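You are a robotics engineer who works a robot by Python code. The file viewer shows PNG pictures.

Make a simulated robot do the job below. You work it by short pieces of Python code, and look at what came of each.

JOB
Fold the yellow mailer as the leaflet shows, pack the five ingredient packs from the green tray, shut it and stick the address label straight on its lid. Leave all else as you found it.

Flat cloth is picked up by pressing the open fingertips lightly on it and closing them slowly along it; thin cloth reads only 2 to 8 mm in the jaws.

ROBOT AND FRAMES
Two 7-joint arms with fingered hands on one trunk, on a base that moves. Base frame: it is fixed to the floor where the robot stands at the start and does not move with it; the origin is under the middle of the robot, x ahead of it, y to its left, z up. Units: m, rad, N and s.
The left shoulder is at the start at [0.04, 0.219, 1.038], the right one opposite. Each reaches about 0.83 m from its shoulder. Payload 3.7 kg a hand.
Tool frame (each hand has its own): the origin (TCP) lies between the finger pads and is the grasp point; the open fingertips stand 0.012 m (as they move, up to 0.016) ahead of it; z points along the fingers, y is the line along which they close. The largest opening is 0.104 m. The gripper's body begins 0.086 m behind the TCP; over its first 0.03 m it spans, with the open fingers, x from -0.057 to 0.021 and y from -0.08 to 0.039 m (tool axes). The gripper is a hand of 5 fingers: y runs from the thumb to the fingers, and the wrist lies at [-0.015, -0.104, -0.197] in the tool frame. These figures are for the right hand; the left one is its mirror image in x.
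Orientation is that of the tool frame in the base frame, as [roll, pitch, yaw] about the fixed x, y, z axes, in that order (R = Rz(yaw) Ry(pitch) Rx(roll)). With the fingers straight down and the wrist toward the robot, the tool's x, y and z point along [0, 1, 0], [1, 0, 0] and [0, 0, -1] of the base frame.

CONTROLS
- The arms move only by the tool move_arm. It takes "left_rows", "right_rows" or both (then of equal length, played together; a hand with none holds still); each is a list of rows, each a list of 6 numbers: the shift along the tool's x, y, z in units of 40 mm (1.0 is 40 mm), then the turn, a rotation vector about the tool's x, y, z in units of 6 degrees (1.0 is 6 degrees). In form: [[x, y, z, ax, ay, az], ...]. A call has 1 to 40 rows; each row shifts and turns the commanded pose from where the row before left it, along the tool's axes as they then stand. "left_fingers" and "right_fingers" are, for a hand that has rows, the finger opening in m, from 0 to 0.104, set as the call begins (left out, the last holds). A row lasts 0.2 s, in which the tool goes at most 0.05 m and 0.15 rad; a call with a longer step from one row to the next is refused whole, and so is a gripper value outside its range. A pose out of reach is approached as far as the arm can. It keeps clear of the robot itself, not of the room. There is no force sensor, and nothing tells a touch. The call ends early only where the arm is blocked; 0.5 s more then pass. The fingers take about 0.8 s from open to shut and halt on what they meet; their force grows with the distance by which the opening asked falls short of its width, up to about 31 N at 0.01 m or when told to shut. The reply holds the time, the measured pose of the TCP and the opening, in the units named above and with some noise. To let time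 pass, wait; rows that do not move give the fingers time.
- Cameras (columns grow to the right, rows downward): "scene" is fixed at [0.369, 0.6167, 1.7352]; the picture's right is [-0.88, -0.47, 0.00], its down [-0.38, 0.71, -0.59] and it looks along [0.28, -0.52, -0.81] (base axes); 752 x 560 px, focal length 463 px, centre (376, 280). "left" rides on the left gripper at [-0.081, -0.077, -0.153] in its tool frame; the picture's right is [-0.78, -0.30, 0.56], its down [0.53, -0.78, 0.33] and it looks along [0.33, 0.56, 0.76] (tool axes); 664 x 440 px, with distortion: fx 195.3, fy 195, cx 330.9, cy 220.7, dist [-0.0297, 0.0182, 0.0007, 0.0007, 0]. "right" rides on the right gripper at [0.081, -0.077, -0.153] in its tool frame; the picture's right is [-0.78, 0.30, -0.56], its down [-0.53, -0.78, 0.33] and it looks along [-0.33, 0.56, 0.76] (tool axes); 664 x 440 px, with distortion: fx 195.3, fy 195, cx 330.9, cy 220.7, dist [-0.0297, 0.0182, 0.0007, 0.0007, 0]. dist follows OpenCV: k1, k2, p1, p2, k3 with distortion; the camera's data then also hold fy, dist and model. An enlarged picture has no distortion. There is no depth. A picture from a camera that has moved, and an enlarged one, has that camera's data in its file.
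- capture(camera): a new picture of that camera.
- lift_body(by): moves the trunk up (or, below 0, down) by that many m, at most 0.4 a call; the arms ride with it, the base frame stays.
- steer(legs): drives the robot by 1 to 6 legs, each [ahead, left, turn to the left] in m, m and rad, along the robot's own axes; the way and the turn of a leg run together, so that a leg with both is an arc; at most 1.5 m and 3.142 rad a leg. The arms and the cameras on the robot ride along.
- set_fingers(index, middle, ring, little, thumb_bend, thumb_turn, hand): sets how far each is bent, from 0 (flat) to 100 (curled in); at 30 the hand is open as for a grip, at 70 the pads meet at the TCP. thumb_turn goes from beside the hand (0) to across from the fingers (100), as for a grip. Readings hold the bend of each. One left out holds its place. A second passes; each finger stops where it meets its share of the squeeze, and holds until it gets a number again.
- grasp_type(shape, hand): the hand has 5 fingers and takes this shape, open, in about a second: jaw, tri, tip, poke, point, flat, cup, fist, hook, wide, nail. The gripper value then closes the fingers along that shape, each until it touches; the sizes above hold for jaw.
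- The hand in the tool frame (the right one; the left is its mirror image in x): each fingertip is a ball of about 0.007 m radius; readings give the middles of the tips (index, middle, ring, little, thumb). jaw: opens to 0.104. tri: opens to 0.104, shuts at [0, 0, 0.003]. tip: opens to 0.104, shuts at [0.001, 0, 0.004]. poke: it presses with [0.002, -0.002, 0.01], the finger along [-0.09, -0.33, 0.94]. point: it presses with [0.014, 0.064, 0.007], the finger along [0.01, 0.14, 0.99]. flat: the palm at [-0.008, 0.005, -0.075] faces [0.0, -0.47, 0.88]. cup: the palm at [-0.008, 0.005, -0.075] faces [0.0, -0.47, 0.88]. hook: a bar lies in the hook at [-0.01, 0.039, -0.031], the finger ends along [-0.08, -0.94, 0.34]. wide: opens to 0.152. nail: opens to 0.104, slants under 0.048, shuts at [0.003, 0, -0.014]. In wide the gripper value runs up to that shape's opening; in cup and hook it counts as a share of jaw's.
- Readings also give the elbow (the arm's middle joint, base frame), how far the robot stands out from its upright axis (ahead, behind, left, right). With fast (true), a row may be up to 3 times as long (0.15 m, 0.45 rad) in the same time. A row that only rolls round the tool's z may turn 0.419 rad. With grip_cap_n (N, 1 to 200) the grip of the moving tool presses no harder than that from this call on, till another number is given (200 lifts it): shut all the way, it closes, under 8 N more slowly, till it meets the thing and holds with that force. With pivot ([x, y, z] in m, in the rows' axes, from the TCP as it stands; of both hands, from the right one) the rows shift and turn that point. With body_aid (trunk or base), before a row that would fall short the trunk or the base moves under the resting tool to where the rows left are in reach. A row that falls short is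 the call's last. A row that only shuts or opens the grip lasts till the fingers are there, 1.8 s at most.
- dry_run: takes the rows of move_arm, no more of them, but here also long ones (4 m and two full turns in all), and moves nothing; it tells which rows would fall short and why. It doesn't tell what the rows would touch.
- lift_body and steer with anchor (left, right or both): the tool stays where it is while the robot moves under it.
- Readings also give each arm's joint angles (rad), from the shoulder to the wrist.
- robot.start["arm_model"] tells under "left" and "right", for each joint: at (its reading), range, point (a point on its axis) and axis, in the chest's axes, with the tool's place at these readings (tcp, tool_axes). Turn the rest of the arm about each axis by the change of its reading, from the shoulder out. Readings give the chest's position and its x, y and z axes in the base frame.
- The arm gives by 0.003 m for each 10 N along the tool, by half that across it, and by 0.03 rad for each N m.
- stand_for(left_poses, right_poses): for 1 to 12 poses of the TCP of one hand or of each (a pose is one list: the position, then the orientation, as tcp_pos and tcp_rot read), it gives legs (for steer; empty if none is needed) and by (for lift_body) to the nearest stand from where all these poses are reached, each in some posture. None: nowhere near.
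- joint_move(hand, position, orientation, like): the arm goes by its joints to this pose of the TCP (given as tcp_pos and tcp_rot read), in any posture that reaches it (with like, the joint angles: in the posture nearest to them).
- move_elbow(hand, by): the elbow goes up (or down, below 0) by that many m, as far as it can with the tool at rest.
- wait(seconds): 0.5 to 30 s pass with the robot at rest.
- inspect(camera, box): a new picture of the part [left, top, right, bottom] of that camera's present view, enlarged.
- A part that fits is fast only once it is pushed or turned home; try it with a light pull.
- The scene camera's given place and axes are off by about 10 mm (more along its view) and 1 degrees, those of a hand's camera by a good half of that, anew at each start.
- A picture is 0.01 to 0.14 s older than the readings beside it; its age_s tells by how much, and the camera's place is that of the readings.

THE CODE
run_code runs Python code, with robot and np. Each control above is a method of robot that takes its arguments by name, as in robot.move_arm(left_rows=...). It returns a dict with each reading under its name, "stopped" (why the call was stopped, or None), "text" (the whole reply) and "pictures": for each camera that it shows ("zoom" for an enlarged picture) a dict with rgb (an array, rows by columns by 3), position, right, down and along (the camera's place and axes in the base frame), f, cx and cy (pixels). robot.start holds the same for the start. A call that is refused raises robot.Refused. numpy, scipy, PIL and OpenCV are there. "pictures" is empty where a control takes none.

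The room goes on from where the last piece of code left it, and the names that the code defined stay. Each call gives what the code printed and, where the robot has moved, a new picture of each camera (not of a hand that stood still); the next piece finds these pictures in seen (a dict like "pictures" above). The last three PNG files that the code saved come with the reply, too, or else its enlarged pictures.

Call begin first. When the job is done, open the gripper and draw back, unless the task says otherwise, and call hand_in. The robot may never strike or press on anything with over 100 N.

Request:
begin()

```text
The code runs in /workdir/runs/start0.
time: 0.0
left_tcp_pos: [0.4568, 0.17, 1.0678]
left_tcp_rot: [-3.139, 0.0, 1.571]
left_grip_width: 0.1035
left_shape: jaw
left_bend: [30.0, 30.0, 30.0, 30.0, 30.0, 97.0]
left_fingertips: [[-0.0058, 0.0575, 0.0036], [0.0114, 0.0591, 0.0037], [0.0277, 0.0601, 0.0007], [0.0436, 0.057, -0.0194], [0.0, -0.0592, 0.0022]]
left_joint angles: [1.669, 0.667, -0.864, 1.904, 1.25, -2.011, 1.012]
left_elbow: [0.2971, 0.4041, 1.076]
right_tcp_pos: [0.4226, -0.2785, 1.0673]
right_tcp_rot: [-3.14, -0.002, 1.57]
right_grip_width: 0.1035
right_shape: jaw
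right_bend: [30.0, 30.0, 30.0, 30.0, 30.0, 97.0]
right_fingertips: [[0.0059, 0.0585, 0.0038], [-0.0109, 0.0586, 0.0047], [-0.0285, 0.0592, 0.0005], [-0.0427, 0.0577, -0.0194], [-0.0003, -0.0587, 0.0019]]
right_joint angles: [1.557, 0.963, -0.665, 1.991, 1.356, -2.011, 0.813]
right_elbow: [0.2309, -0.4735, 1.0514]
trunk travel left (down, up): [-0.275, 0.196]
robot x, y, heading: [0.001, 0.0001, 0.003]
stands out: [0.533, 0.409, 0.48, 0.552]
chest position: [0.0014, 0.0, 1.0364]
chest axes: [[1.0, 0.0, -0.0014], [0.0, 1.0, 0.0005], [0.0014, -0.0005, 1.0]]
at 0 s; pictures: scene, right, left
```

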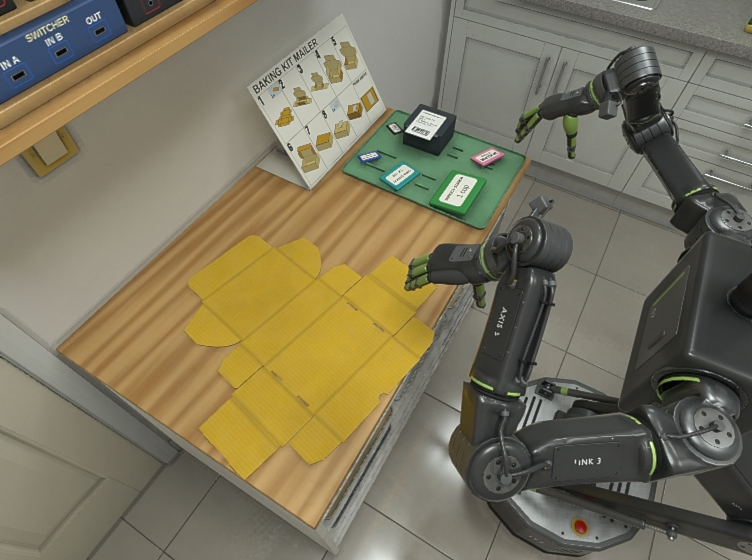

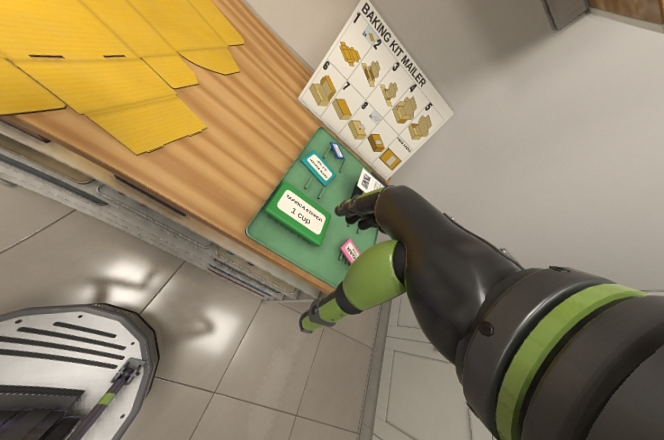

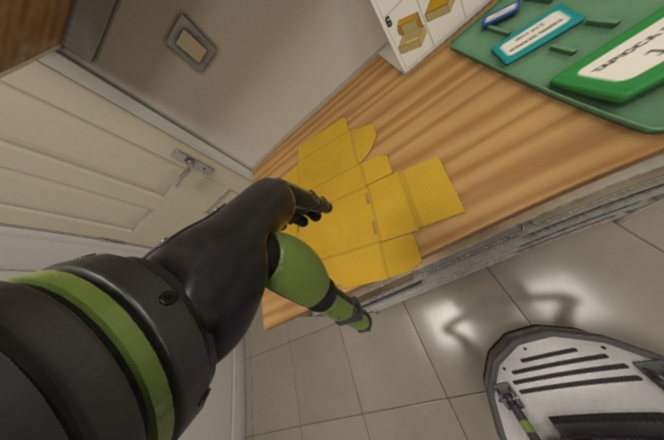

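```python
from PIL import Image
import json
print(robot.start.keys())
for k,v in robot.start['pictures'].items():
    print(k,{a:(b if a!='rgb' else b.shape) for a,b in v.items()})
print(robot.start['arm_model'])
r=robot.inspect(camera='scene',box=[240,0,400,200]); Image.fromarray(r['pictures']['zoom']['rgb']).save('a.png'); print(r['text'])
r=robot.inspect(camera='right',box=[290,0,470,190]); Image.fromarray(r['pictures']['zoom']['rgb']).save('b.png')
r=robot.inspect(camera='scene',box=[335,90,535,240]); Image.fromarray(r['pictures']['zoom']['rgb']).save('c.png')
```

```text
dict_keys(['stopped', 'text', 'time', 'left_tcp_pos', 'left_tcp_rot', 'left_grip_width', 'left_shape', 'left_bend', 'left_fingertips', 'left_joint angles', 'left_elbow', 'right_tcp_pos', 'right_tcp_rot', 'right_grip_width', 'right_shape', 'right_bend', 'right_fingertips', 'right_joint angles', 'right_elbow', 'trunk travel left (down, up)', 'robot x, y, heading', 'stands out', 'chest position', 'chest axes', 'pictures', 'arm_model'])
scene {'position': array([0.369 , 0.6167, 1.7352]), 'right': array([-0.8805, -0.474 ,  0.    ]), 'down': array([-0.3831,  0.7117, -0.5888]), 'along': array([ 0.2791, -0.5184, -0.8083]), 'f': 462.9, 'cx': 376.0, 'cy': 280.0, 'age_s': 0.028, 'rgb': (560, 752, 3)}
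right {'position': array([ 0.3464, -0.1971,  1.2197]), 'right': array([ 0.2963, -0.7774,  0.5548]), 'down': array([-0.7777, -0.5336, -0.3324]), 'along': array([ 0.5545, -0.3329, -0.7627]), 'f': 195.3, 'cx': 330.9, 'cy': 220.7, 'fy': 195.0, 'dist': array([-0.0297,  0.0182,  0.0007,  0.0007,  0.    ]), 'model': 'radial', 'age_s': 0.05, 'rgb': (440, 664, 3)}
left {'position': array([0.3797, 0.0895, 1.2201]), 'right': array([-0.2964, -0.7754, -0.5576]), 'down': array([-0.7774,  0.535 , -0.3307]), 'along': array([ 0.5547,  0.3356, -0.7614]), 'f': 195.3, 'cx': 330.9, 'cy': 220.7, 'fy': 195.0, 'dist': array([-0.0297,  0.0182,  0.0007,  0.0007,  0.    ]), 'model': 'radial', 'age_s': 0.027, 'rgb': (440, 664, 3)}
{'left': {'at': [1.66923, 0.66706, -0.86429, 1.90415, 1.24983, -2.01079, 1.01212], 'range': [[-1.15192, 2.96706], [-0.40143, 2.56563], [-2.56563, 2.56563], [0.03491, 2.51327], [-2.86234, 2.86234], [-2.00713, 2.00713], [-3.00197, 3.00197]], 'point': [[0.0385, 0.1511, 0.0006], [0.0385, 0.2197, 0.0005], [0.1129, 0.2785, 0.008], [0.2945, 0.404, 0.0391], [0.3237, 0.3399, 0.1041], [0.3487, 0.1872, 0.2294], [0.3819, 0.1872, 0.1856]], 'axis': [[0.0, -1.0, 0.0005], [-0.0997, 0.0005, 0.995], [-0.7817, -0.6188, -0.078], [0.4755, -0.5103, -0.7166], [-0.1256, 0.7668, -0.6294], [-0.6762, -0.5304, -0.5113], [-0.6033, 0.0004, 0.7975]], 'slides': [False, False, False, False, False, False, False], 'tcp': [0.4535, 0.1721, 0.0324], 'tool_axes': [[-0.0001, 1.0, -0.0005], [1.0, 0.0001, 0.0018], [0.0018, -0.0005, -1.0]]}, 'right': {'at': [1.55648, 0.96395, -0.66567, 1.99212, 1.3563, -2.01062, 0.81332], 'range': [[-1.15192, 2.96706], [-0.40143, 2.56563], [-2.56563, 2.56563], [0.03491, 2.51327], [-2.86234, 2.86234], [-2.00713, 2.00713], [-3.00197, 3.00197]], 'point': [[0.0385, -0.1501, 0.0007], [0.0385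, -0.2186, 0.0008], [0.0928, -0.2968, 0.0001], [0.2297, -0.4721, 0.0141], [0.2668, -0.4226, 0.0873], [0.3143, -0.2917, 0.2295], [0.3475, -0.2917, 0.1857]], 'axis': [[0.0, -1.0, 0.0005], [-0.0129, -0.0005, -0.9999], [0.5702, -0.8215, -0.007], [-0.638, -0.4482, 0.6261], [0.2389, 0.6577, 0.7143], [0.5794, -0.6869, 0.4387], [0.6033, -0.0004, -0.7975]], 'slides': [False, False, False, False, False, False, False], 'tcp': [0.4192, -0.2768, 0.0325], 'tool_axes': [[0.0, 1.0, -0.0005], [1.0, 0.0, 0.0019], [0.0019, -0.0005, -1.0]]}}
2.80 times; it has an f, cx and cy of its own
at 0 s; pictures: a.png, b.png, c.png
```

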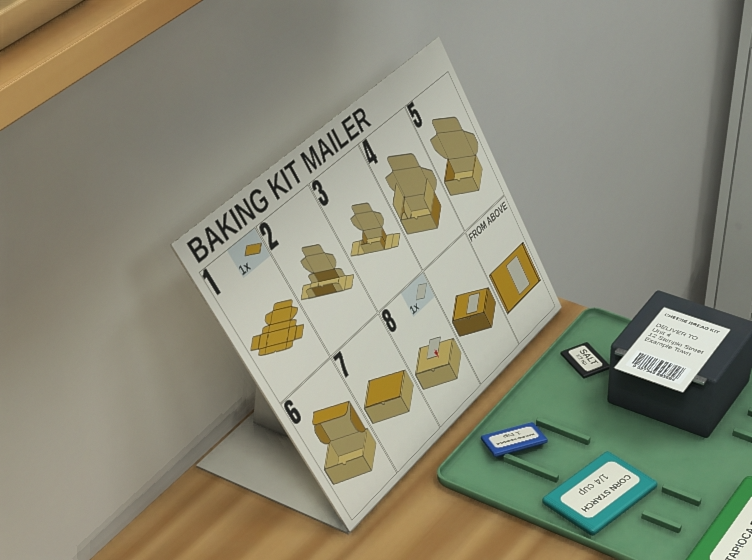

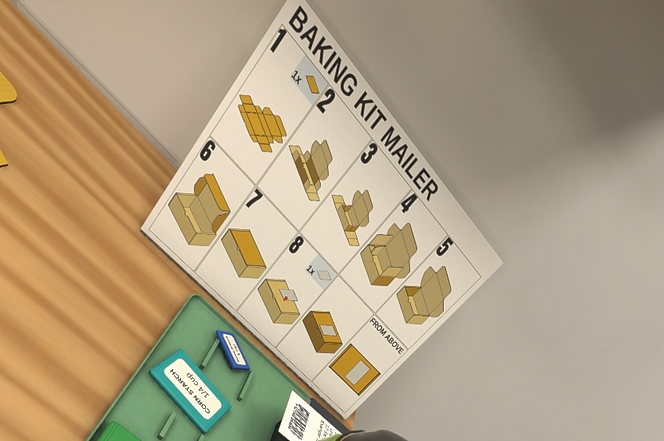

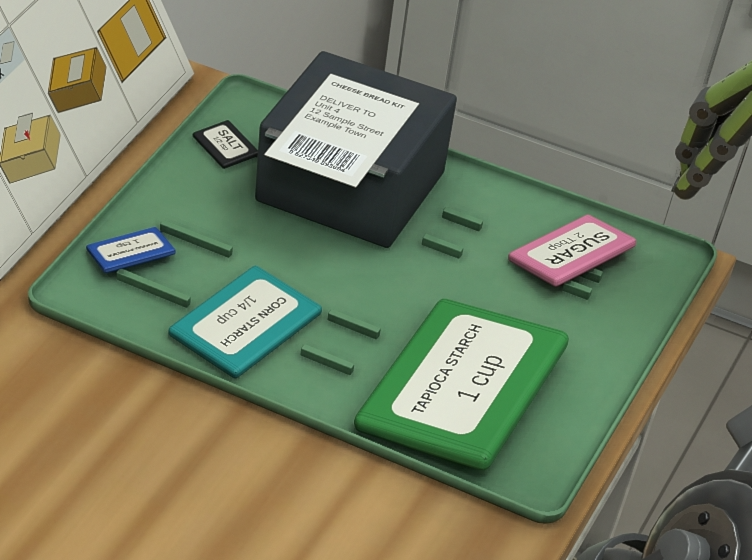

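```python
def zoom(cam,box,name=None):
    r=robot.inspect(camera=cam,box=[int(b) for b in box]); p=r['pictures']['zoom']
    if name: Image.fromarray(p['rgb']).save(name)
    return p
zoom('scene',[265,30,385,120],'a.png')
zoom('scene',[275,90,395,180],'b.png')
zoom('scene',[165,220,455,490],'c.png')
```

```text
at 0 s; pictures: a.png, b.png, c.png
```

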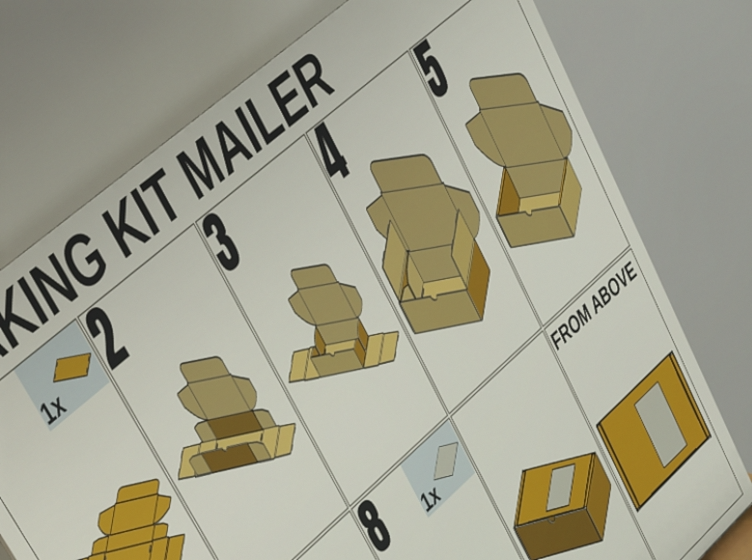

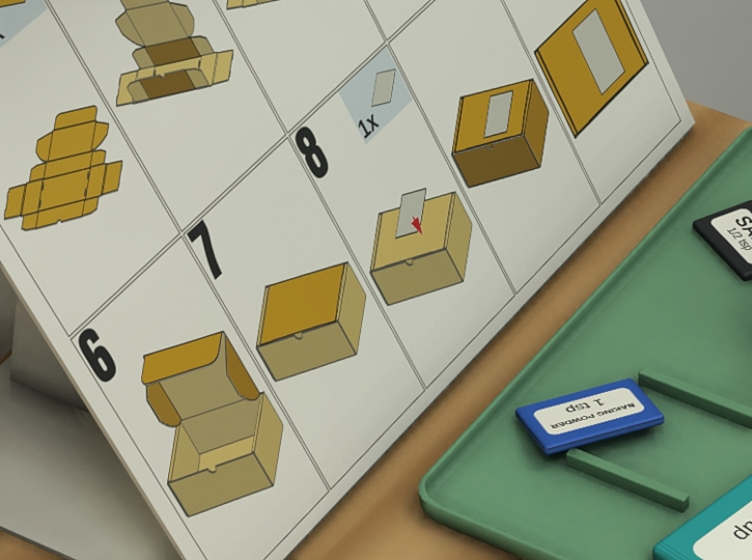

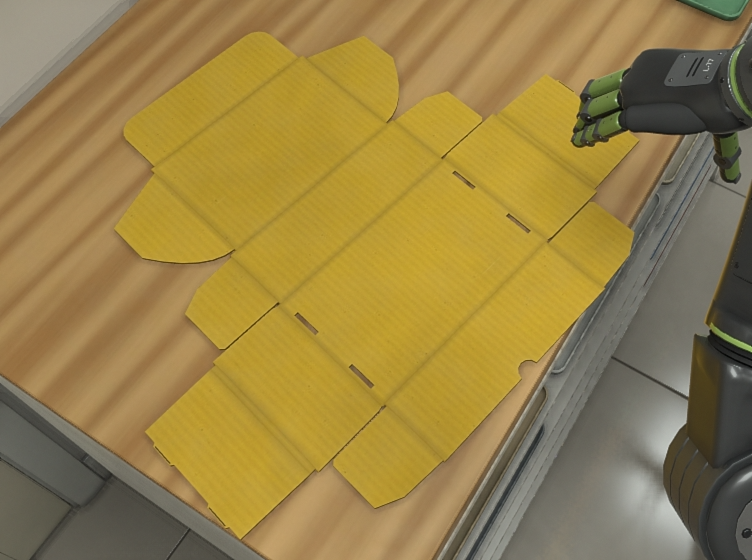

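```python
import cv2
from scipy.spatial.transform import Rotation as Rot
np.set_printoptions(precision=4,suppress=True,linewidth=160)
def ray(p,uv):
    u,v=uv
    fy=p.get('fy',p['f'])
    if 'dist' in p and p['dist'] is not None:
        K=np.array([[p['f'],0,p['cx']],[0,fy,p['cy']],[0,0,1.]])
        x,y=cv2.undistortPointsIter(np.array([[[u,v]]],float),K,np.array(p['dist']),None,None,(3,50,1e-8))[0,0]
    else:
        x=(u-p['cx'])/p['f'];y=(v-p['cy'])/fy
    d=p['right']*x+p['down']*y+p['along']
    return np.array(p['position']),d/np.linalg.norm(d)
def onz(p,uv,z):
    o,d=ray(p,uv); return o+d*(z-o[2])/d[2]
def proj(p,P):
    P=np.atleast_2d(np.array(P,float))-p['position']
    c=np.stack([P@p['right'],P@p['down'],P@p['along']],1)
    x=c[:,0]/c[:,2];y=c[:,1]/c[:,2]
    if 'dist' in p and p['dist'] is not None:
        k1,k2,p1,p2,k3=p['dist'];r2=x*x+y*y;g=1+k1*r2+k2*r2*r2+k3*r2**3
        x,y=x*g+2*p1*x*y+p2*(r2+2*x*x),y*g+p1*(r2+2*y*y)+2*p2*x*y
    return np.stack([x*p['f']+p['cx'],y*p.get('fy',p['f'])+p['cy']],1)
def tri(obs):
    A=np.zeros((3,3));b=np.zeros(3);L=[]
    for p,uv in obs:
        o,d=ray(p,uv);M=np.eye(3)-np.outer(d,d);A+=M;b+=M@o;L.append((o,M))
    X=np.linalg.solve(A,b)
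    return X,[float(np.linalg.norm(M@(X-o))) for o,M in L]
S0=robot.start['pictures']
zs=zoom('scene',[165,220,455,490])
zl=zoom('left',[280,100,490,300],'a.png')
zr=zoom('right',[0,0,260,172],'b.png')
print({a:b for a,b in zl.items() if a!='rgb'})
zt=zoom('right',[235,115,400,300],'c.png')
```

```text
{'position': array([0.3797, 0.0895, 1.2201]), 'right': array([-0.2964, -0.7754, -0.5576]), 'down': array([-0.7774,  0.535 , -0.3307]), 'along': array([ 0.5547,  0.3356, -0.7614]), 'f': 424.8, 'cx': 213.1, 'cy': 266.1, 'age_s': 0.027}
at 0 s; pictures: a.png, b.png, c.png
```

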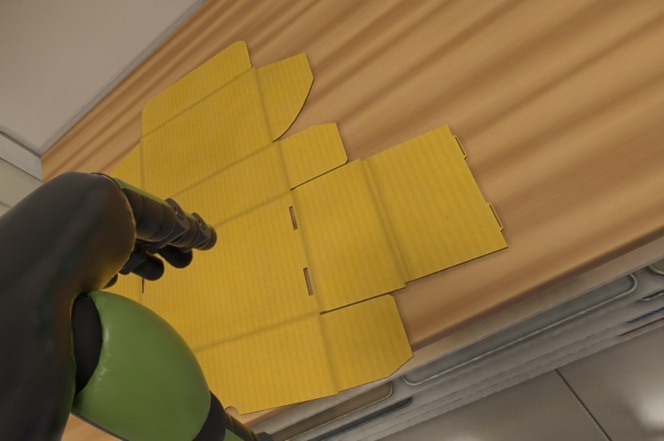

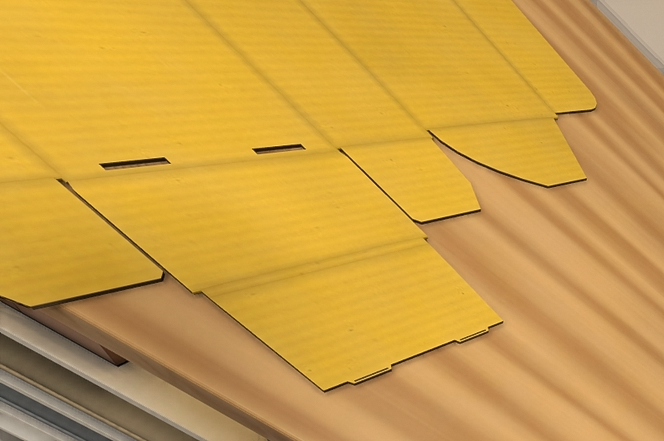

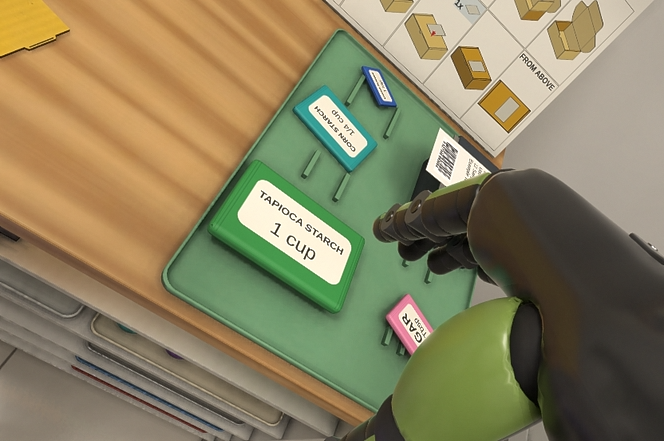

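```python
pts={
'innerR_far':((547,74),(448,125),(503,322)),
'innerR_near':((638,141),(508,247),(325,390)),
'slotR_far':((463,180),(293,217),(279,149)),
'slotR_near':((518,223),(308,281),(135,163)),
'earR_back_tip':((447,92),(336,123),(480,209)),
'dustR':((364,37),(305,53),(585,179)),
'earRf':((632,228),(412,356),(31,306)),
}
for k,(a,b,c) in pts.items():
    print(k,tri([(zs,a),(zl,b),(zr,c)]),tri([(zl,b),(zr,c)]),tri([(zs,a),(zl,b)])[0])
```

```text
innerR_far (array([ 0.6567, -0.0279,  0.8336]), [0.024741932122694668, 0.014339505194469322, 0.010500253592122793]) (array([ 0.6494, -0.0227,  0.8242]), [0.0016948488930091895, 0.00169484889300899]) [ 0.6648 -0.0335  0.8285]
innerR_near (array([0.5221, 0.0053, 0.8362]), [0.021416335501964097, 0.013404653876058659, 0.008587551270571012]) (array([0.5158, 0.01  , 0.8243]), [0.0019454012123601818, 0.001945401212360018]) [0.5237 0.009  0.8466]
slotR_far (array([0.6697, 0.1458, 0.8331]), [0.023690672220290542, 0.012898815986334869, 0.010833757202970971]) (array([0.6608, 0.1503, 0.8265]), [0.0009751416978433284, 0.0009751416978432095]) [0.6761 0.1436 0.8322]
slotR_near (array([0.5907, 0.1634, 0.8353]), [0.022198475523576428, 0.012699662338527479, 0.00963214571303639]) (array([0.5833, 0.1688, 0.8268]), [0.0013128203086701475, 0.0013128203086703119]) [0.5948 0.1628 0.838 ]
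earR_back_tip (array([0.7483, 0.0511, 0.8309]), [0.025449663390687865, 0.01414741169551532, 0.01146901485742181]) (array([0.7374, 0.0557, 0.8255]), [0.001619624668286839, 0.0016196246682869302]) [0.7588 0.0451 0.8245]
dustR (array([0.8824, 0.0285, 0.8287]), [0.027429134645444962, 0.0142776194098919, 0.013489695168111247]) (array([0.8682, 0.0337, 0.8242]), [0.0010708482606046046, 0.0010708482606047096]) [0.8968 0.0201 0.8211]
earRf (array([0.4792, 0.1124, 0.8405]), [0.022414544719463192, 0.0138331941486164, 0.010113186287894616]) (array([0.4724, 0.1204, 0.8244]), [0.0015667136109790655, 0.0015667136109791715]) [0.4812 0.1162 0.8559]
at 0 s; pictures: none, as the robot has not moved
```

```python
import time
def E2R(e): return Rot.from_euler('xyz',e).as_matrix()
def R2E(R): return Rot.from_matrix(R).as_euler('xyz')
last=robot.start
def meas(h,r=None):
    r=r or last
    return np.array(r[h+'_tcp_pos'],float),E2R(r[h+'_tcp_rot'])
def ortho(p,z,x0,x1,y0,y1,res=0.001):
    xs=np.arange(x1,x0,-res);ys=np.arange(y1,y0,-res)
    X,Y=np.meshgrid(xs,ys,indexing='ij')
    P=np.stack([X.ravel(),Y.ravel(),np.full(X.size,z)],1)
    uv=proj(p,P).astype(np.float32)
    uv[((P-p['position'])@p['along'])<0.01]=-10
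    im=cv2.remap(p['rgb'],uv[:,0].reshape(X.shape),uv[:,1].reshape(X.shape),cv2.INTER_CUBIC)
    return im
def grid(im,x1,y1,res,step=0.05):
    im=im.copy();H,W=im.shape[:2]
    for x in np.arange(np.floor(x1/step)*step,x1-H*res,-step):
        r=int(round((x1-x)/res));cv2.line(im,(0,r),(W,r),(0,0,255),1);cv2.putText(im,'%.2f'%x,(2,r-2),0,0.4,(0,0,255))
    for y in np.arange(np.floor(y1/step)*step,y1-W*res,-step):
        c=int(round((y1-y)/res));cv2.line(im,(c,0),(c,H),(0,0,255),1);cv2.putText(im,'%.2f'%y,(c+2,12),0,0.4,(0,0,255))
    return im
def save(im,n): Image.fromarray(im).save(n)
save(grid(ortho(S0['scene'],0.824,0.35,1.15,-0.6,0.75,0.001),1.15,0.75,0.001,0.1),'a.png')
t=time.time()
rs=[robot.wait(seconds=0.5) for i in range(5)]
print(time.time()-t)
for r in rs: print(r['time'],r['left_tcp_pos'],r['left_tcp_rot'],r['right_tcp_pos'])
last=rs[-1]
```

```text
2.7634382247924805
0.5 [0.4565, 0.1699, 1.0678] [-3.139, -0.002, 1.571] [0.4223, -0.2786, 1.0672]
1.0 [0.4565, 0.1698, 1.0679] [-3.139, -0.002, 1.571] [0.4224, -0.2787, 1.0672]
1.5 [0.4565, 0.1698, 1.0678] [-3.139, -0.002, 1.571] [0.4224, -0.2787, 1.0672]
2.0 [0.4565, 0.1698, 1.0678] [-3.139, -0.002, 1.571] [0.4224, -0.2787, 1.0672]
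2.5 [0.4565, 0.1699, 1.0678] [-3.139, -0.002, 1.571] [0.4224, -0.2786, 1.0672]
at 3 s; pictures: scene, a.png
```

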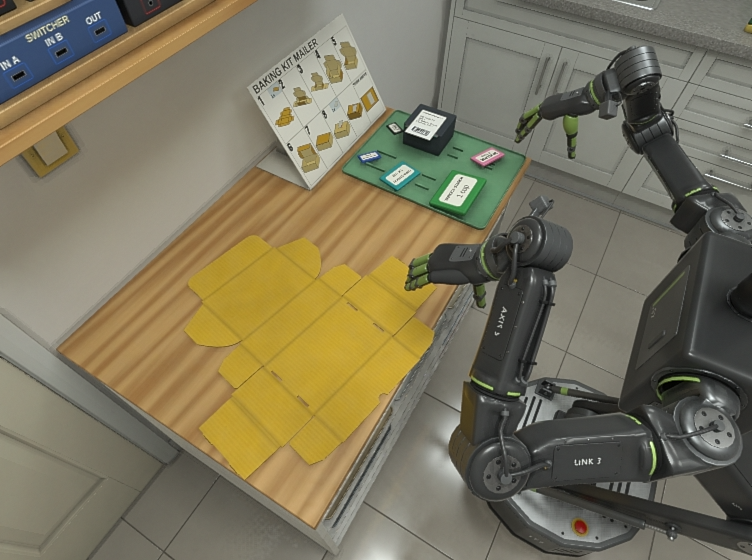

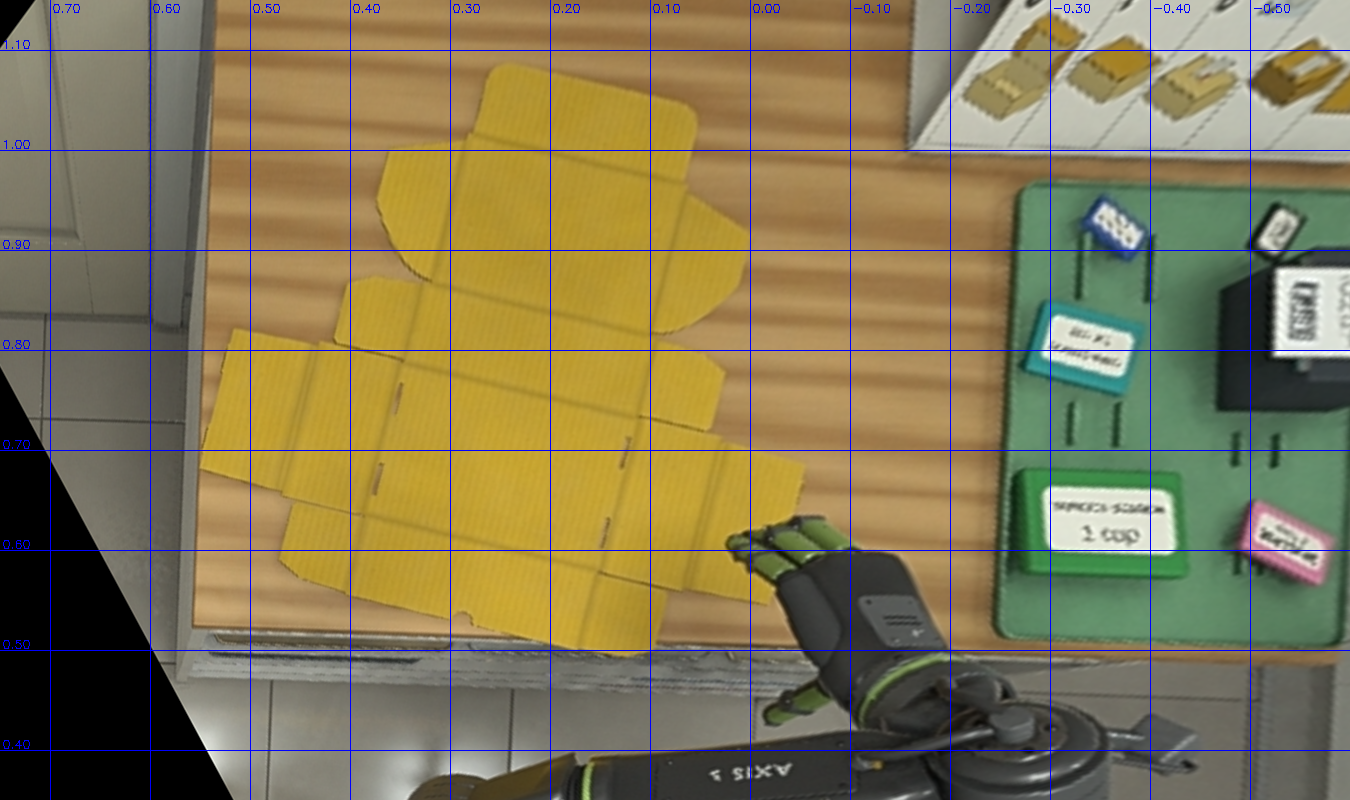

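```python
from scipy.spatial.transform import Slerp
R0=np.array([[0,1,0],[1,0,0],[0,0,-1.]]).T
def Rx(a): return Rot.from_euler('x',a,degrees=True).as_matrix()
def Ry(a): return Rot.from_euler('y',a,degrees=True).as_matrix()
def Rz(a): return Rot.from_euler('z',a,degrees=True).as_matrix()
cmd={h:meas(h) for h in('left','right')}
def upd(r):
    global last
    last=r
    if r.get('stopped'): print('STOPPED:',r['stopped'])
    return r
def sync(hs=('left','right')):
    if isinstance(hs,str): hs=[hs]
    for h in hs: cmd[h]=meas(h)
def ang(Ra,Rb): return np.linalg.norm(Rot.from_matrix(Ra.T@Rb).as_rotvec())
def interp(a,b,n):
    rv=Rot.from_matrix(a[1].T@b[1]).as_rotvec()
    return [(a[0]+(b[0]-a[0])*k/n,a[1]@Rot.from_rotvec(rv*k/n).as_matrix()) for k in range(1,n+1)]
def nsteps(a,b,ds,da): return max(1,int(np.ceil(np.linalg.norm(b[0]-a[0])/ds-1e-6)),int(np.ceil(ang(a[1],b[1])/da-1e-6)))
def torows(a,poses):
    rows=[]
    for b in poses:
        rows.append([float(v) for v in list(a[1].T@(b[0]-a[0])/0.04)+list(np.degrees(Rot.from_matrix(a[1].T@b[1]).as_rotvec())/6)]);a=b
    return rows
def err(h):
    p,R=meas(h); return p-cmd[h][0],np.degrees(Rot.from_matrix(R@cmd[h][1].T).as_rotvec())
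def play(L=None,Rr=None,lf=None,rf=None,quiet=False,**kw):
    P={'left':L,'right':Rr};n=max(len(v) for v in P.values() if v)
    for h in P:
        if P[h]: P[h]=list(P[h])+[P[h][-1]]*(n-len(P[h]))
    for i in range(0,n,40):
        a=dict(kw)
        for h,f in(('left',lf),('right',rf)):
            if P[h]:
                a[h+'_rows']=torows(cmd[h],P[h][i:i+40])
                if f is not None and i==0: a[h+'_fingers']=f
        r=upd(robot.move_arm(**a))
        for h in P:
            if P[h]: cmd[h]=P[h][i:i+40][-1]
        if r.get('stopped'):
            print(r['text'][:600])
            for h in P:
                if P[h]: print(h,'err',*err(h))
            sync([h for h in P if P[h]]); return False
    if not quiet:
        for h in P:
            if P[h]: e=err(h);print(h,meas(h)[0],'err mm',(e[0]*1000).round(1),'deg',e[1].round(1),'w',last[h+'_grip_width'])
    return True
def path(h,wps,ds=0.03,da=0.12):
    out=[];a=cmd[h]
    for w in wps:
        b=(np.array(w[0],float) if w[0] is not None else a[0], w[1] if w[1] is not None else a[1])
        out+=interp(a,b,nsteps(a,b,ds,da));a=b
    return out
def go(h,p=None,R=None,ds=0.03,da=0.12,f=None,**kw):
    return gow(h,[(p,R)],ds,da,f,**kw)
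def gow(h,wps,ds=0.03,da=0.12,f=None,**kw):
    ps=path(h,wps,ds,da)
    return play(L=ps,lf=f,**kw) if h=='left' else play(Rr=ps,rf=f,**kw)
def dry(h,wps):
    ps=path(h,wps,10,10)
    r=robot.dry_run(**{h+'_rows':torows(cmd[h],ps)}); return r['text']
views=[]
def snap(cams=('scene','left','right')):
    return {c:robot.capture(camera=c)['pictures'][c] for c in cams}
r=upd(robot.lift_body(by=0.15)); print(r['text']); sync()
print(dry('left',[([0.58,0.25,1.05],R0)]))
print(dry('right',[([0.58,-0.1,1.05],R0)]))
```

```text
time: 5.1
left_tcp_pos: [0.4571, 0.1716, 1.2176]
left_tcp_rot: [-3.139, -0.002, 1.571]
left_grip_width: 0.1035
left_shape: jaw
left_bend: [30.0, 30.0, 30.0, 30.0, 30.0, 97.0]
left_fingertips: [[-0.0058, 0.0575, 0.0036], [0.0114, 0.0591, 0.0037], [0.0277, 0.0601, 0.0007], [0.0436, 0.057, -0.0194], [0.0, -0.0592, 0.0022]]
left_joint angles: [1.679, 0.668, -0.869, 1.902, 1.258, -2.011, 1.014]
left_elbow: [0.2946, 0.403, 1.2273]
right_tcp_pos: [0.4224, -0.2794, 1.2171]
right_tcp_rot: [-3.14, -0.002, 1.57]
right_grip_width: 0.1035
right_shape: jaw
right_bend: [30.0, 30.0, 30.0, 30.0, 30.0, 97.0]
right_fingertips: [[0.0059, 0.0585, 0.0038], [-0.0109, 0.0586, 0.0047], [-0.0285, 0.0592, 0.0005], [-0.0427, 0.0577, -0.0194], [-0.0003, -0.0587, 0.0019]]
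right_joint angles: [1.567, 0.969, -0.675, 1.99, 1.363, -2.009, 0.815]
right_elbow: [0.2303, -0.4773, 1.2015]
trunk travel left (down, up): [-0.425, 0.046]
robot x, y, heading: [0.001, 0.0001, 0.003]
stands out: [0.533, 0.327, 0.48, 0.553]
chest position: [0.0033, -0.0007, 1.1849]
chest axes: [[1.0, 0.0, -0.0022], [0.0, 1.0, 0.0006], [0.0022, -0.0006, 1.0]]
every row is in reach
left fingertips at the last pose, as now bent (base frame): [[0.637, 0.244, 1.049], [0.638, 0.261, 1.048], [0.639, 0.278, 1.052], [0.636, 0.293, 1.071], [0.52, 0.25, 1.05]]
every row is in reach
right fingertips at the last pose, as now bent (base frame): [[0.637, -0.092, 1.049], [0.638, -0.109, 1.048], [0.638, -0.126, 1.052], [0.636, -0.141, 1.071], [0.52, -0.098, 1.05]]
at 5 s; pictures: scene, right, left
```

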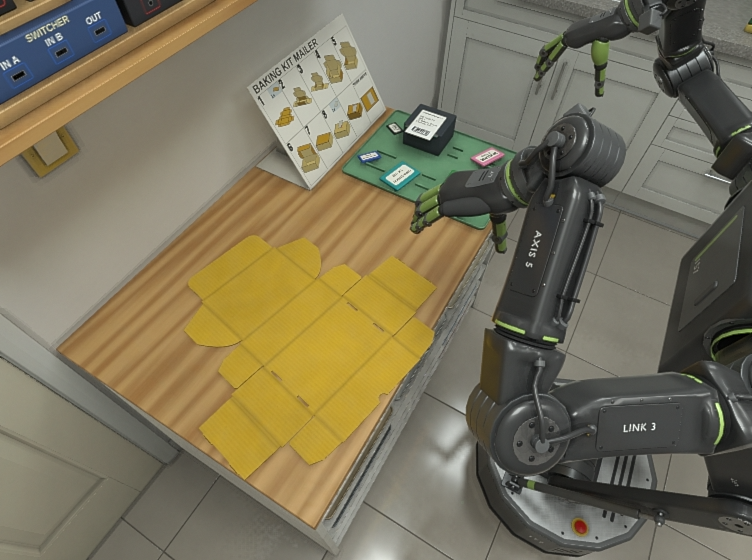

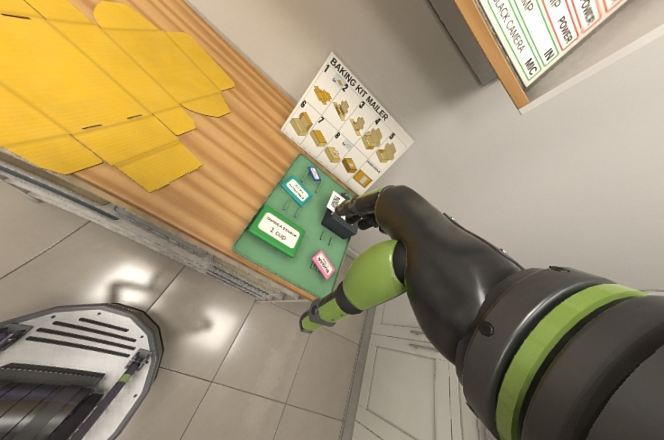

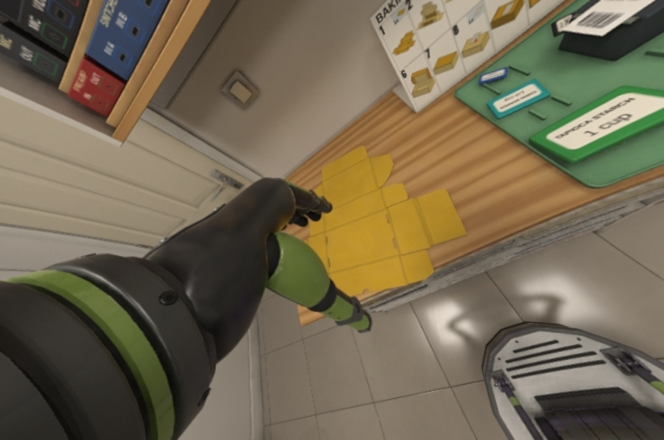

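```python
def tiles(cam,P,zf=3.0):
    # enlarged pictures that cover the 3D points P
    p=robot.capture(camera=cam)['pictures'][cam];H,W=p['rgb'].shape[:2]
    uv=proj(p,P);ok=((np.array(P)-p['position'])@p['along']>0.05)&(uv[:,0]>10)&(uv[:,0]<W-10)&(uv[:,1]>10)&(uv[:,1]<H-10)
    uv=uv[ok];w,h=W/zf,H/zf;out=[];left=list(range(len(uv)))
    while left:
        i=min(left,key=lambda k:uv[k,0]);best=None
        for dy in np.linspace(-h+18,-18,7):
            x0=np.clip(uv[i,0]-18,0,W-w);y0=np.clip(uv[i,1]+dy,0,H-h)
            c=[k for k in left if k==i or(x0+15<uv[k,0]<x0+w-15 and y0+15<uv[k,1]<y0+h-15)]
            if best is None or len(c)>len(best[0]): best=(c,x0,y0)
        c,x0,y0=best;out.append(zoom(cam,[x0,y0,x0+w,y0+h]));left=[k for k in left if k not in c]
    return dict(cam=cam,full=p,tiles=out,pose=meas(cam) if cam!='scene' else None)
go('left',[0.55,0.47,1.08],Rz(-35)@R0)
go('right',[0.58,-0.02,1.08],Rz(30)@R0)
```

```text
left [0.5492 0.4713 1.0794] err mm [-0.8  1.3 -0.6] deg [-0.2 -0.1 -0.2] w 0.1035
right [ 0.5771 -0.0188  1.0831] err mm [-2.9  1.2  3.1] deg [ 0.1 -0.1 -0.3] w 0.1038
at 12 s; pictures: scene, right, left
```

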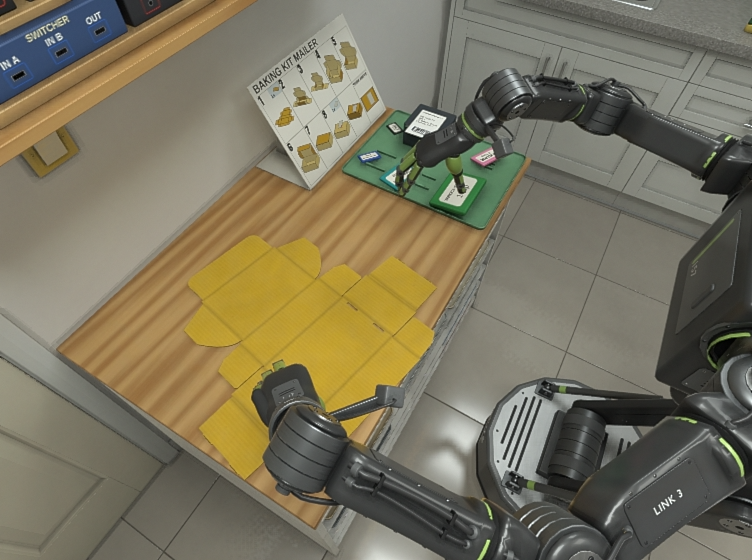

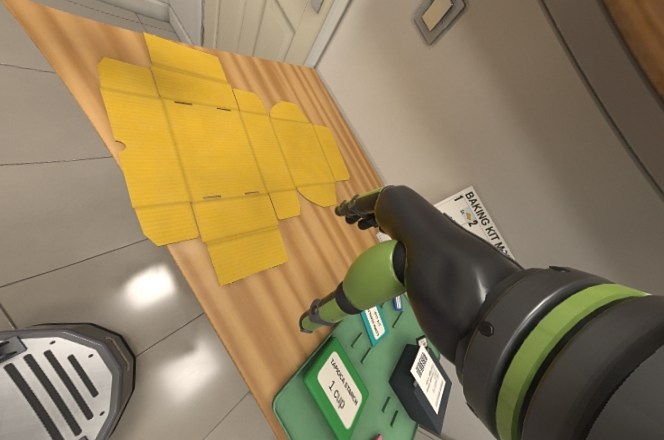

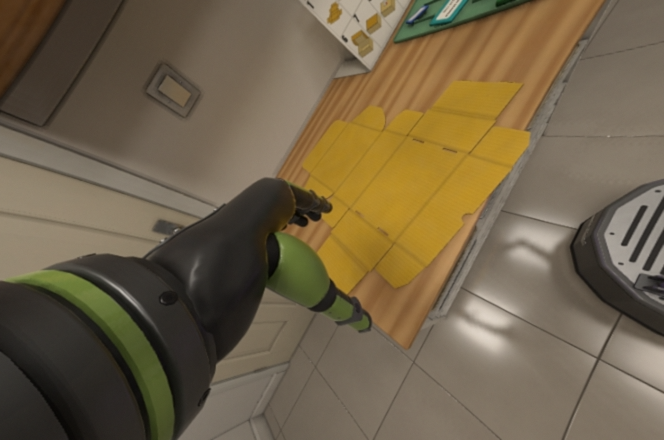

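```python
upd(robot.wait(seconds=1)); print(err('left'),err('right'))
G=np.array([[x,y,0.824] for x in np.arange(0.47,1.1,0.07) for y in np.arange(-0.05,0.58,0.07)])
def view(cam,P=G,zf=2.5):
    upd(robot.wait(seconds=0.5))
    return tiles(cam,P,zf)
views=[view('left'),view('right')]
go('left',[0.62,0.42,1.02],Rz(-60)@R0)
views.append(view('left'))
go('right',[0.66,0.05,1.02],Rz(10)@R0)
views.append(view('right'))
print([len(v['tiles']) for v in views])
def mosaic(v,z=0.824,box=(0.42,1.12,-0.1,0.62),res=0.0005):
    x0,x1,y0,y1=box
    im=ortho(v['full'],z,x0,x1,y0,y1,res)
    for t in v['tiles']:
        o=ortho(t,z,x0,x1,y0,y1,res)
        tt=dict(t);tt['rgb']=np.full_like(t['rgb'],255);tt['rgb'][:4]=0;tt['rgb'][-4:]=0;tt['rgb'][:,:4]=0;tt['rgb'][:,-4:]=0
        m=ortho(tt,z,x0,x1,y0,y1,res)[...,0]>250
        im[m]=o[m]
    return im
save(mosaic(views[2]),'a.png');save(mosaic(views[3]),'b.png')
```

```text
(array([-0.0008,  0.0017, -0.0007]), array([-0.3387, -0.0838, -0.1101])) (array([-0.0028,  0.0007,  0.0027]), array([ 0.0169, -0.0294, -0.2518]))
left [0.6184 0.4248 1.026 ] err mm [-1.6  4.8  6. ] deg [-0.3 -0.3  2. ] w 0.104
right [0.657  0.0533 1.0241] err mm [-3.   3.3  4.1] deg [-0.1  0.2  0.4] w 0.1038
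[4, 6, 5, 7]
at 19 s; pictures: scene, right, left, a.png, b.png
```

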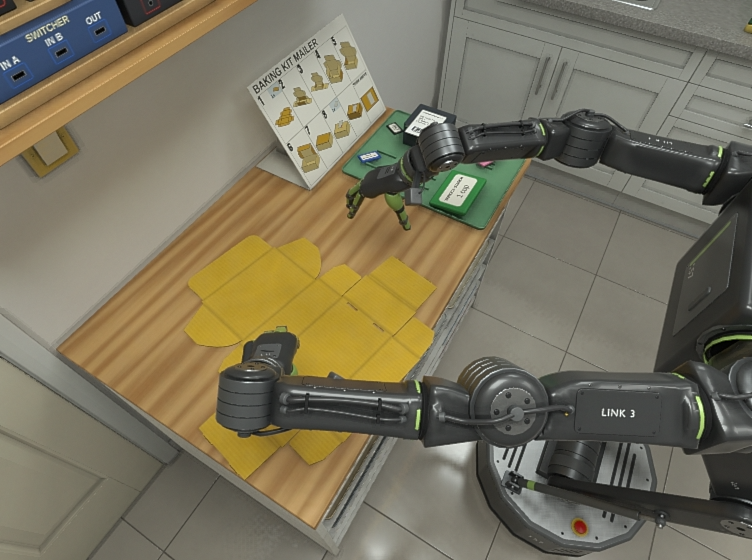

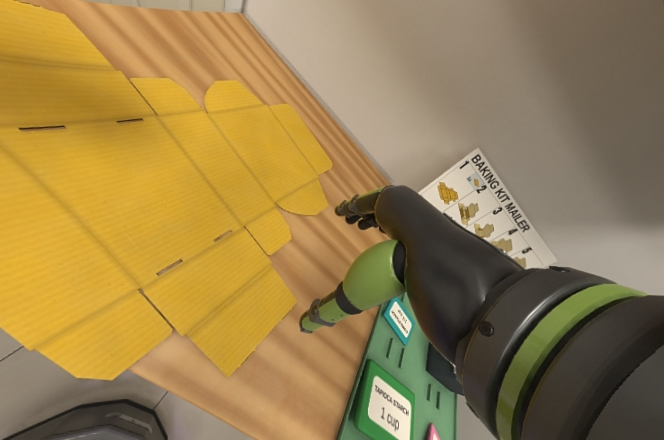

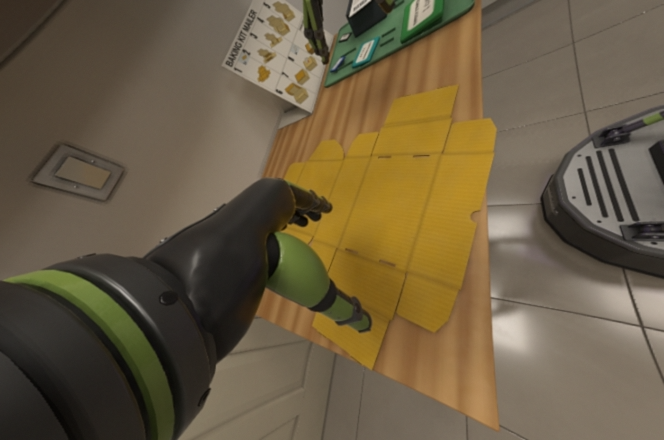

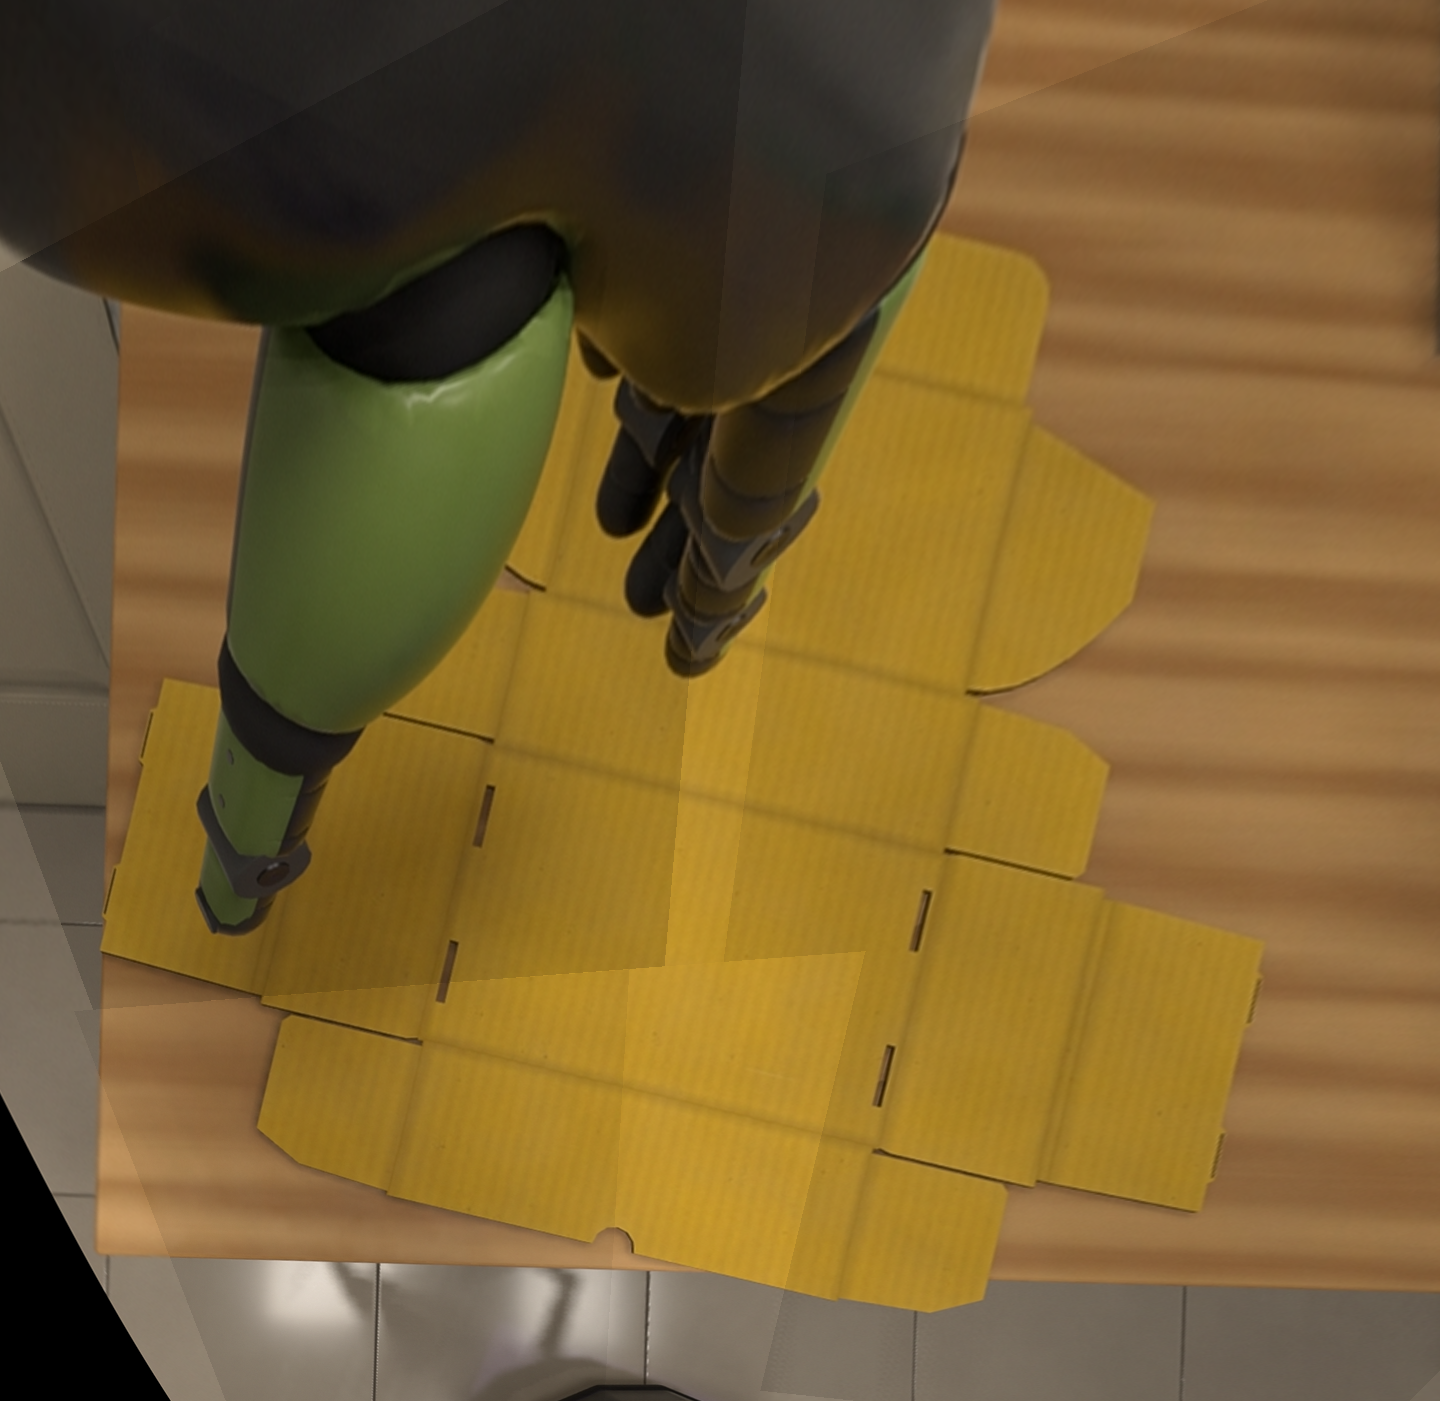

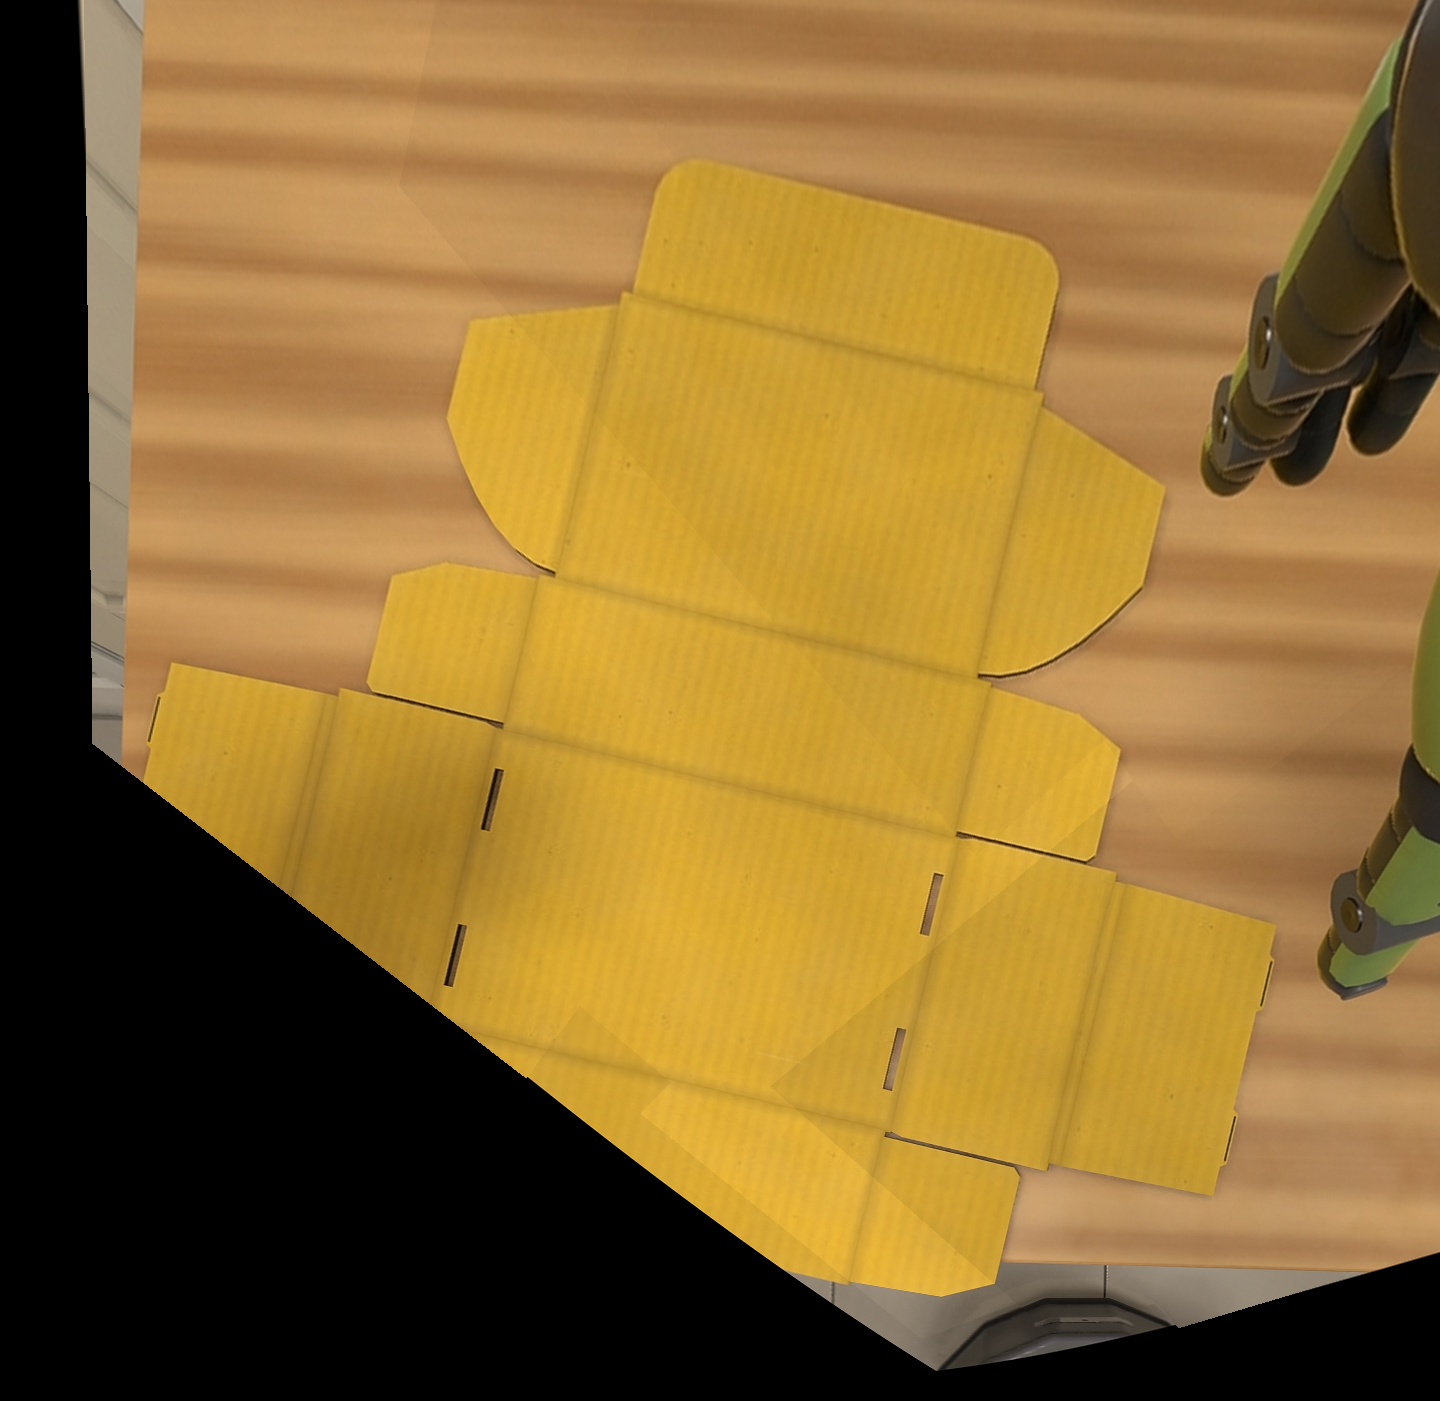

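```python
sync()
go('left',[0.52,0.36,0.98],Rz(-20)@Ry(-10)@R0)
views.append(view('left'))
go('right',[0.56,0.10,0.98],Rz(20)@Ry(-15)@R0)
views.append(view('right'))
go('right',[0.62,-0.08,0.99],Rz(45)@Ry(-25)@Rx(10)@R0)
views.append(view('right'))
go('left',[0.62,0.5,1.0],Rz(-10)@Ry(-35)@R0)
views.append(view('left'))
go('left',[0.5,0.3,1.12],Rz(-5)@Ry(-5)@Rx(-25)@R0)
views.append(view('left'))
go('right',[0.52,-0.15,1.1],Rz(5)@Ry(-5)@Rx(25)@R0)
views.append(view('right'))
go('left',[0.36,0.5,1.15],Rz(-10)@Ry(-15)@R0)
views.append(view('left'))
vs=view('scene',G,3)
```

```text
left [0.5126 0.3593 0.9793] err mm [-7.4 -0.7 -0.7] deg [ 0.3 -0.2 -0.2] w 0.104
right [0.5642 0.0972 0.9769] err mm [ 4.2 -2.8 -3.1] deg [ 0.1 -0.2 -0.3] w 0.1038
right [ 0.6225 -0.081   0.9865] err mm [ 2.5 -1.  -3.5] deg [-0.3 -0.2 -0.1] w 0.1038
left [0.6121 0.4947 1.0025] err mm [-7.9 -5.3  2.5] deg [ 0.2  0.  -0.1] w 0.104
left [0.4923 0.2983 1.1179] err mm [-7.7 -1.7 -2.1] deg [ 0.4 -0.2 -0.3] w 0.104
right [ 0.5201 -0.1505  1.0988] err mm [ 0.1 -0.5 -1.2] deg [-0.2 -0.3 -0.4] w 0.1038
left [0.3523 0.4971 1.1504] err mm [-7.7 -2.9  0.4] deg [-0.1 -0.  -0.1] w 0.104
at 39 s; pictures: scene, right, left, 111_zoom.png, 112_zoom.png, 113_zoom.png
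```

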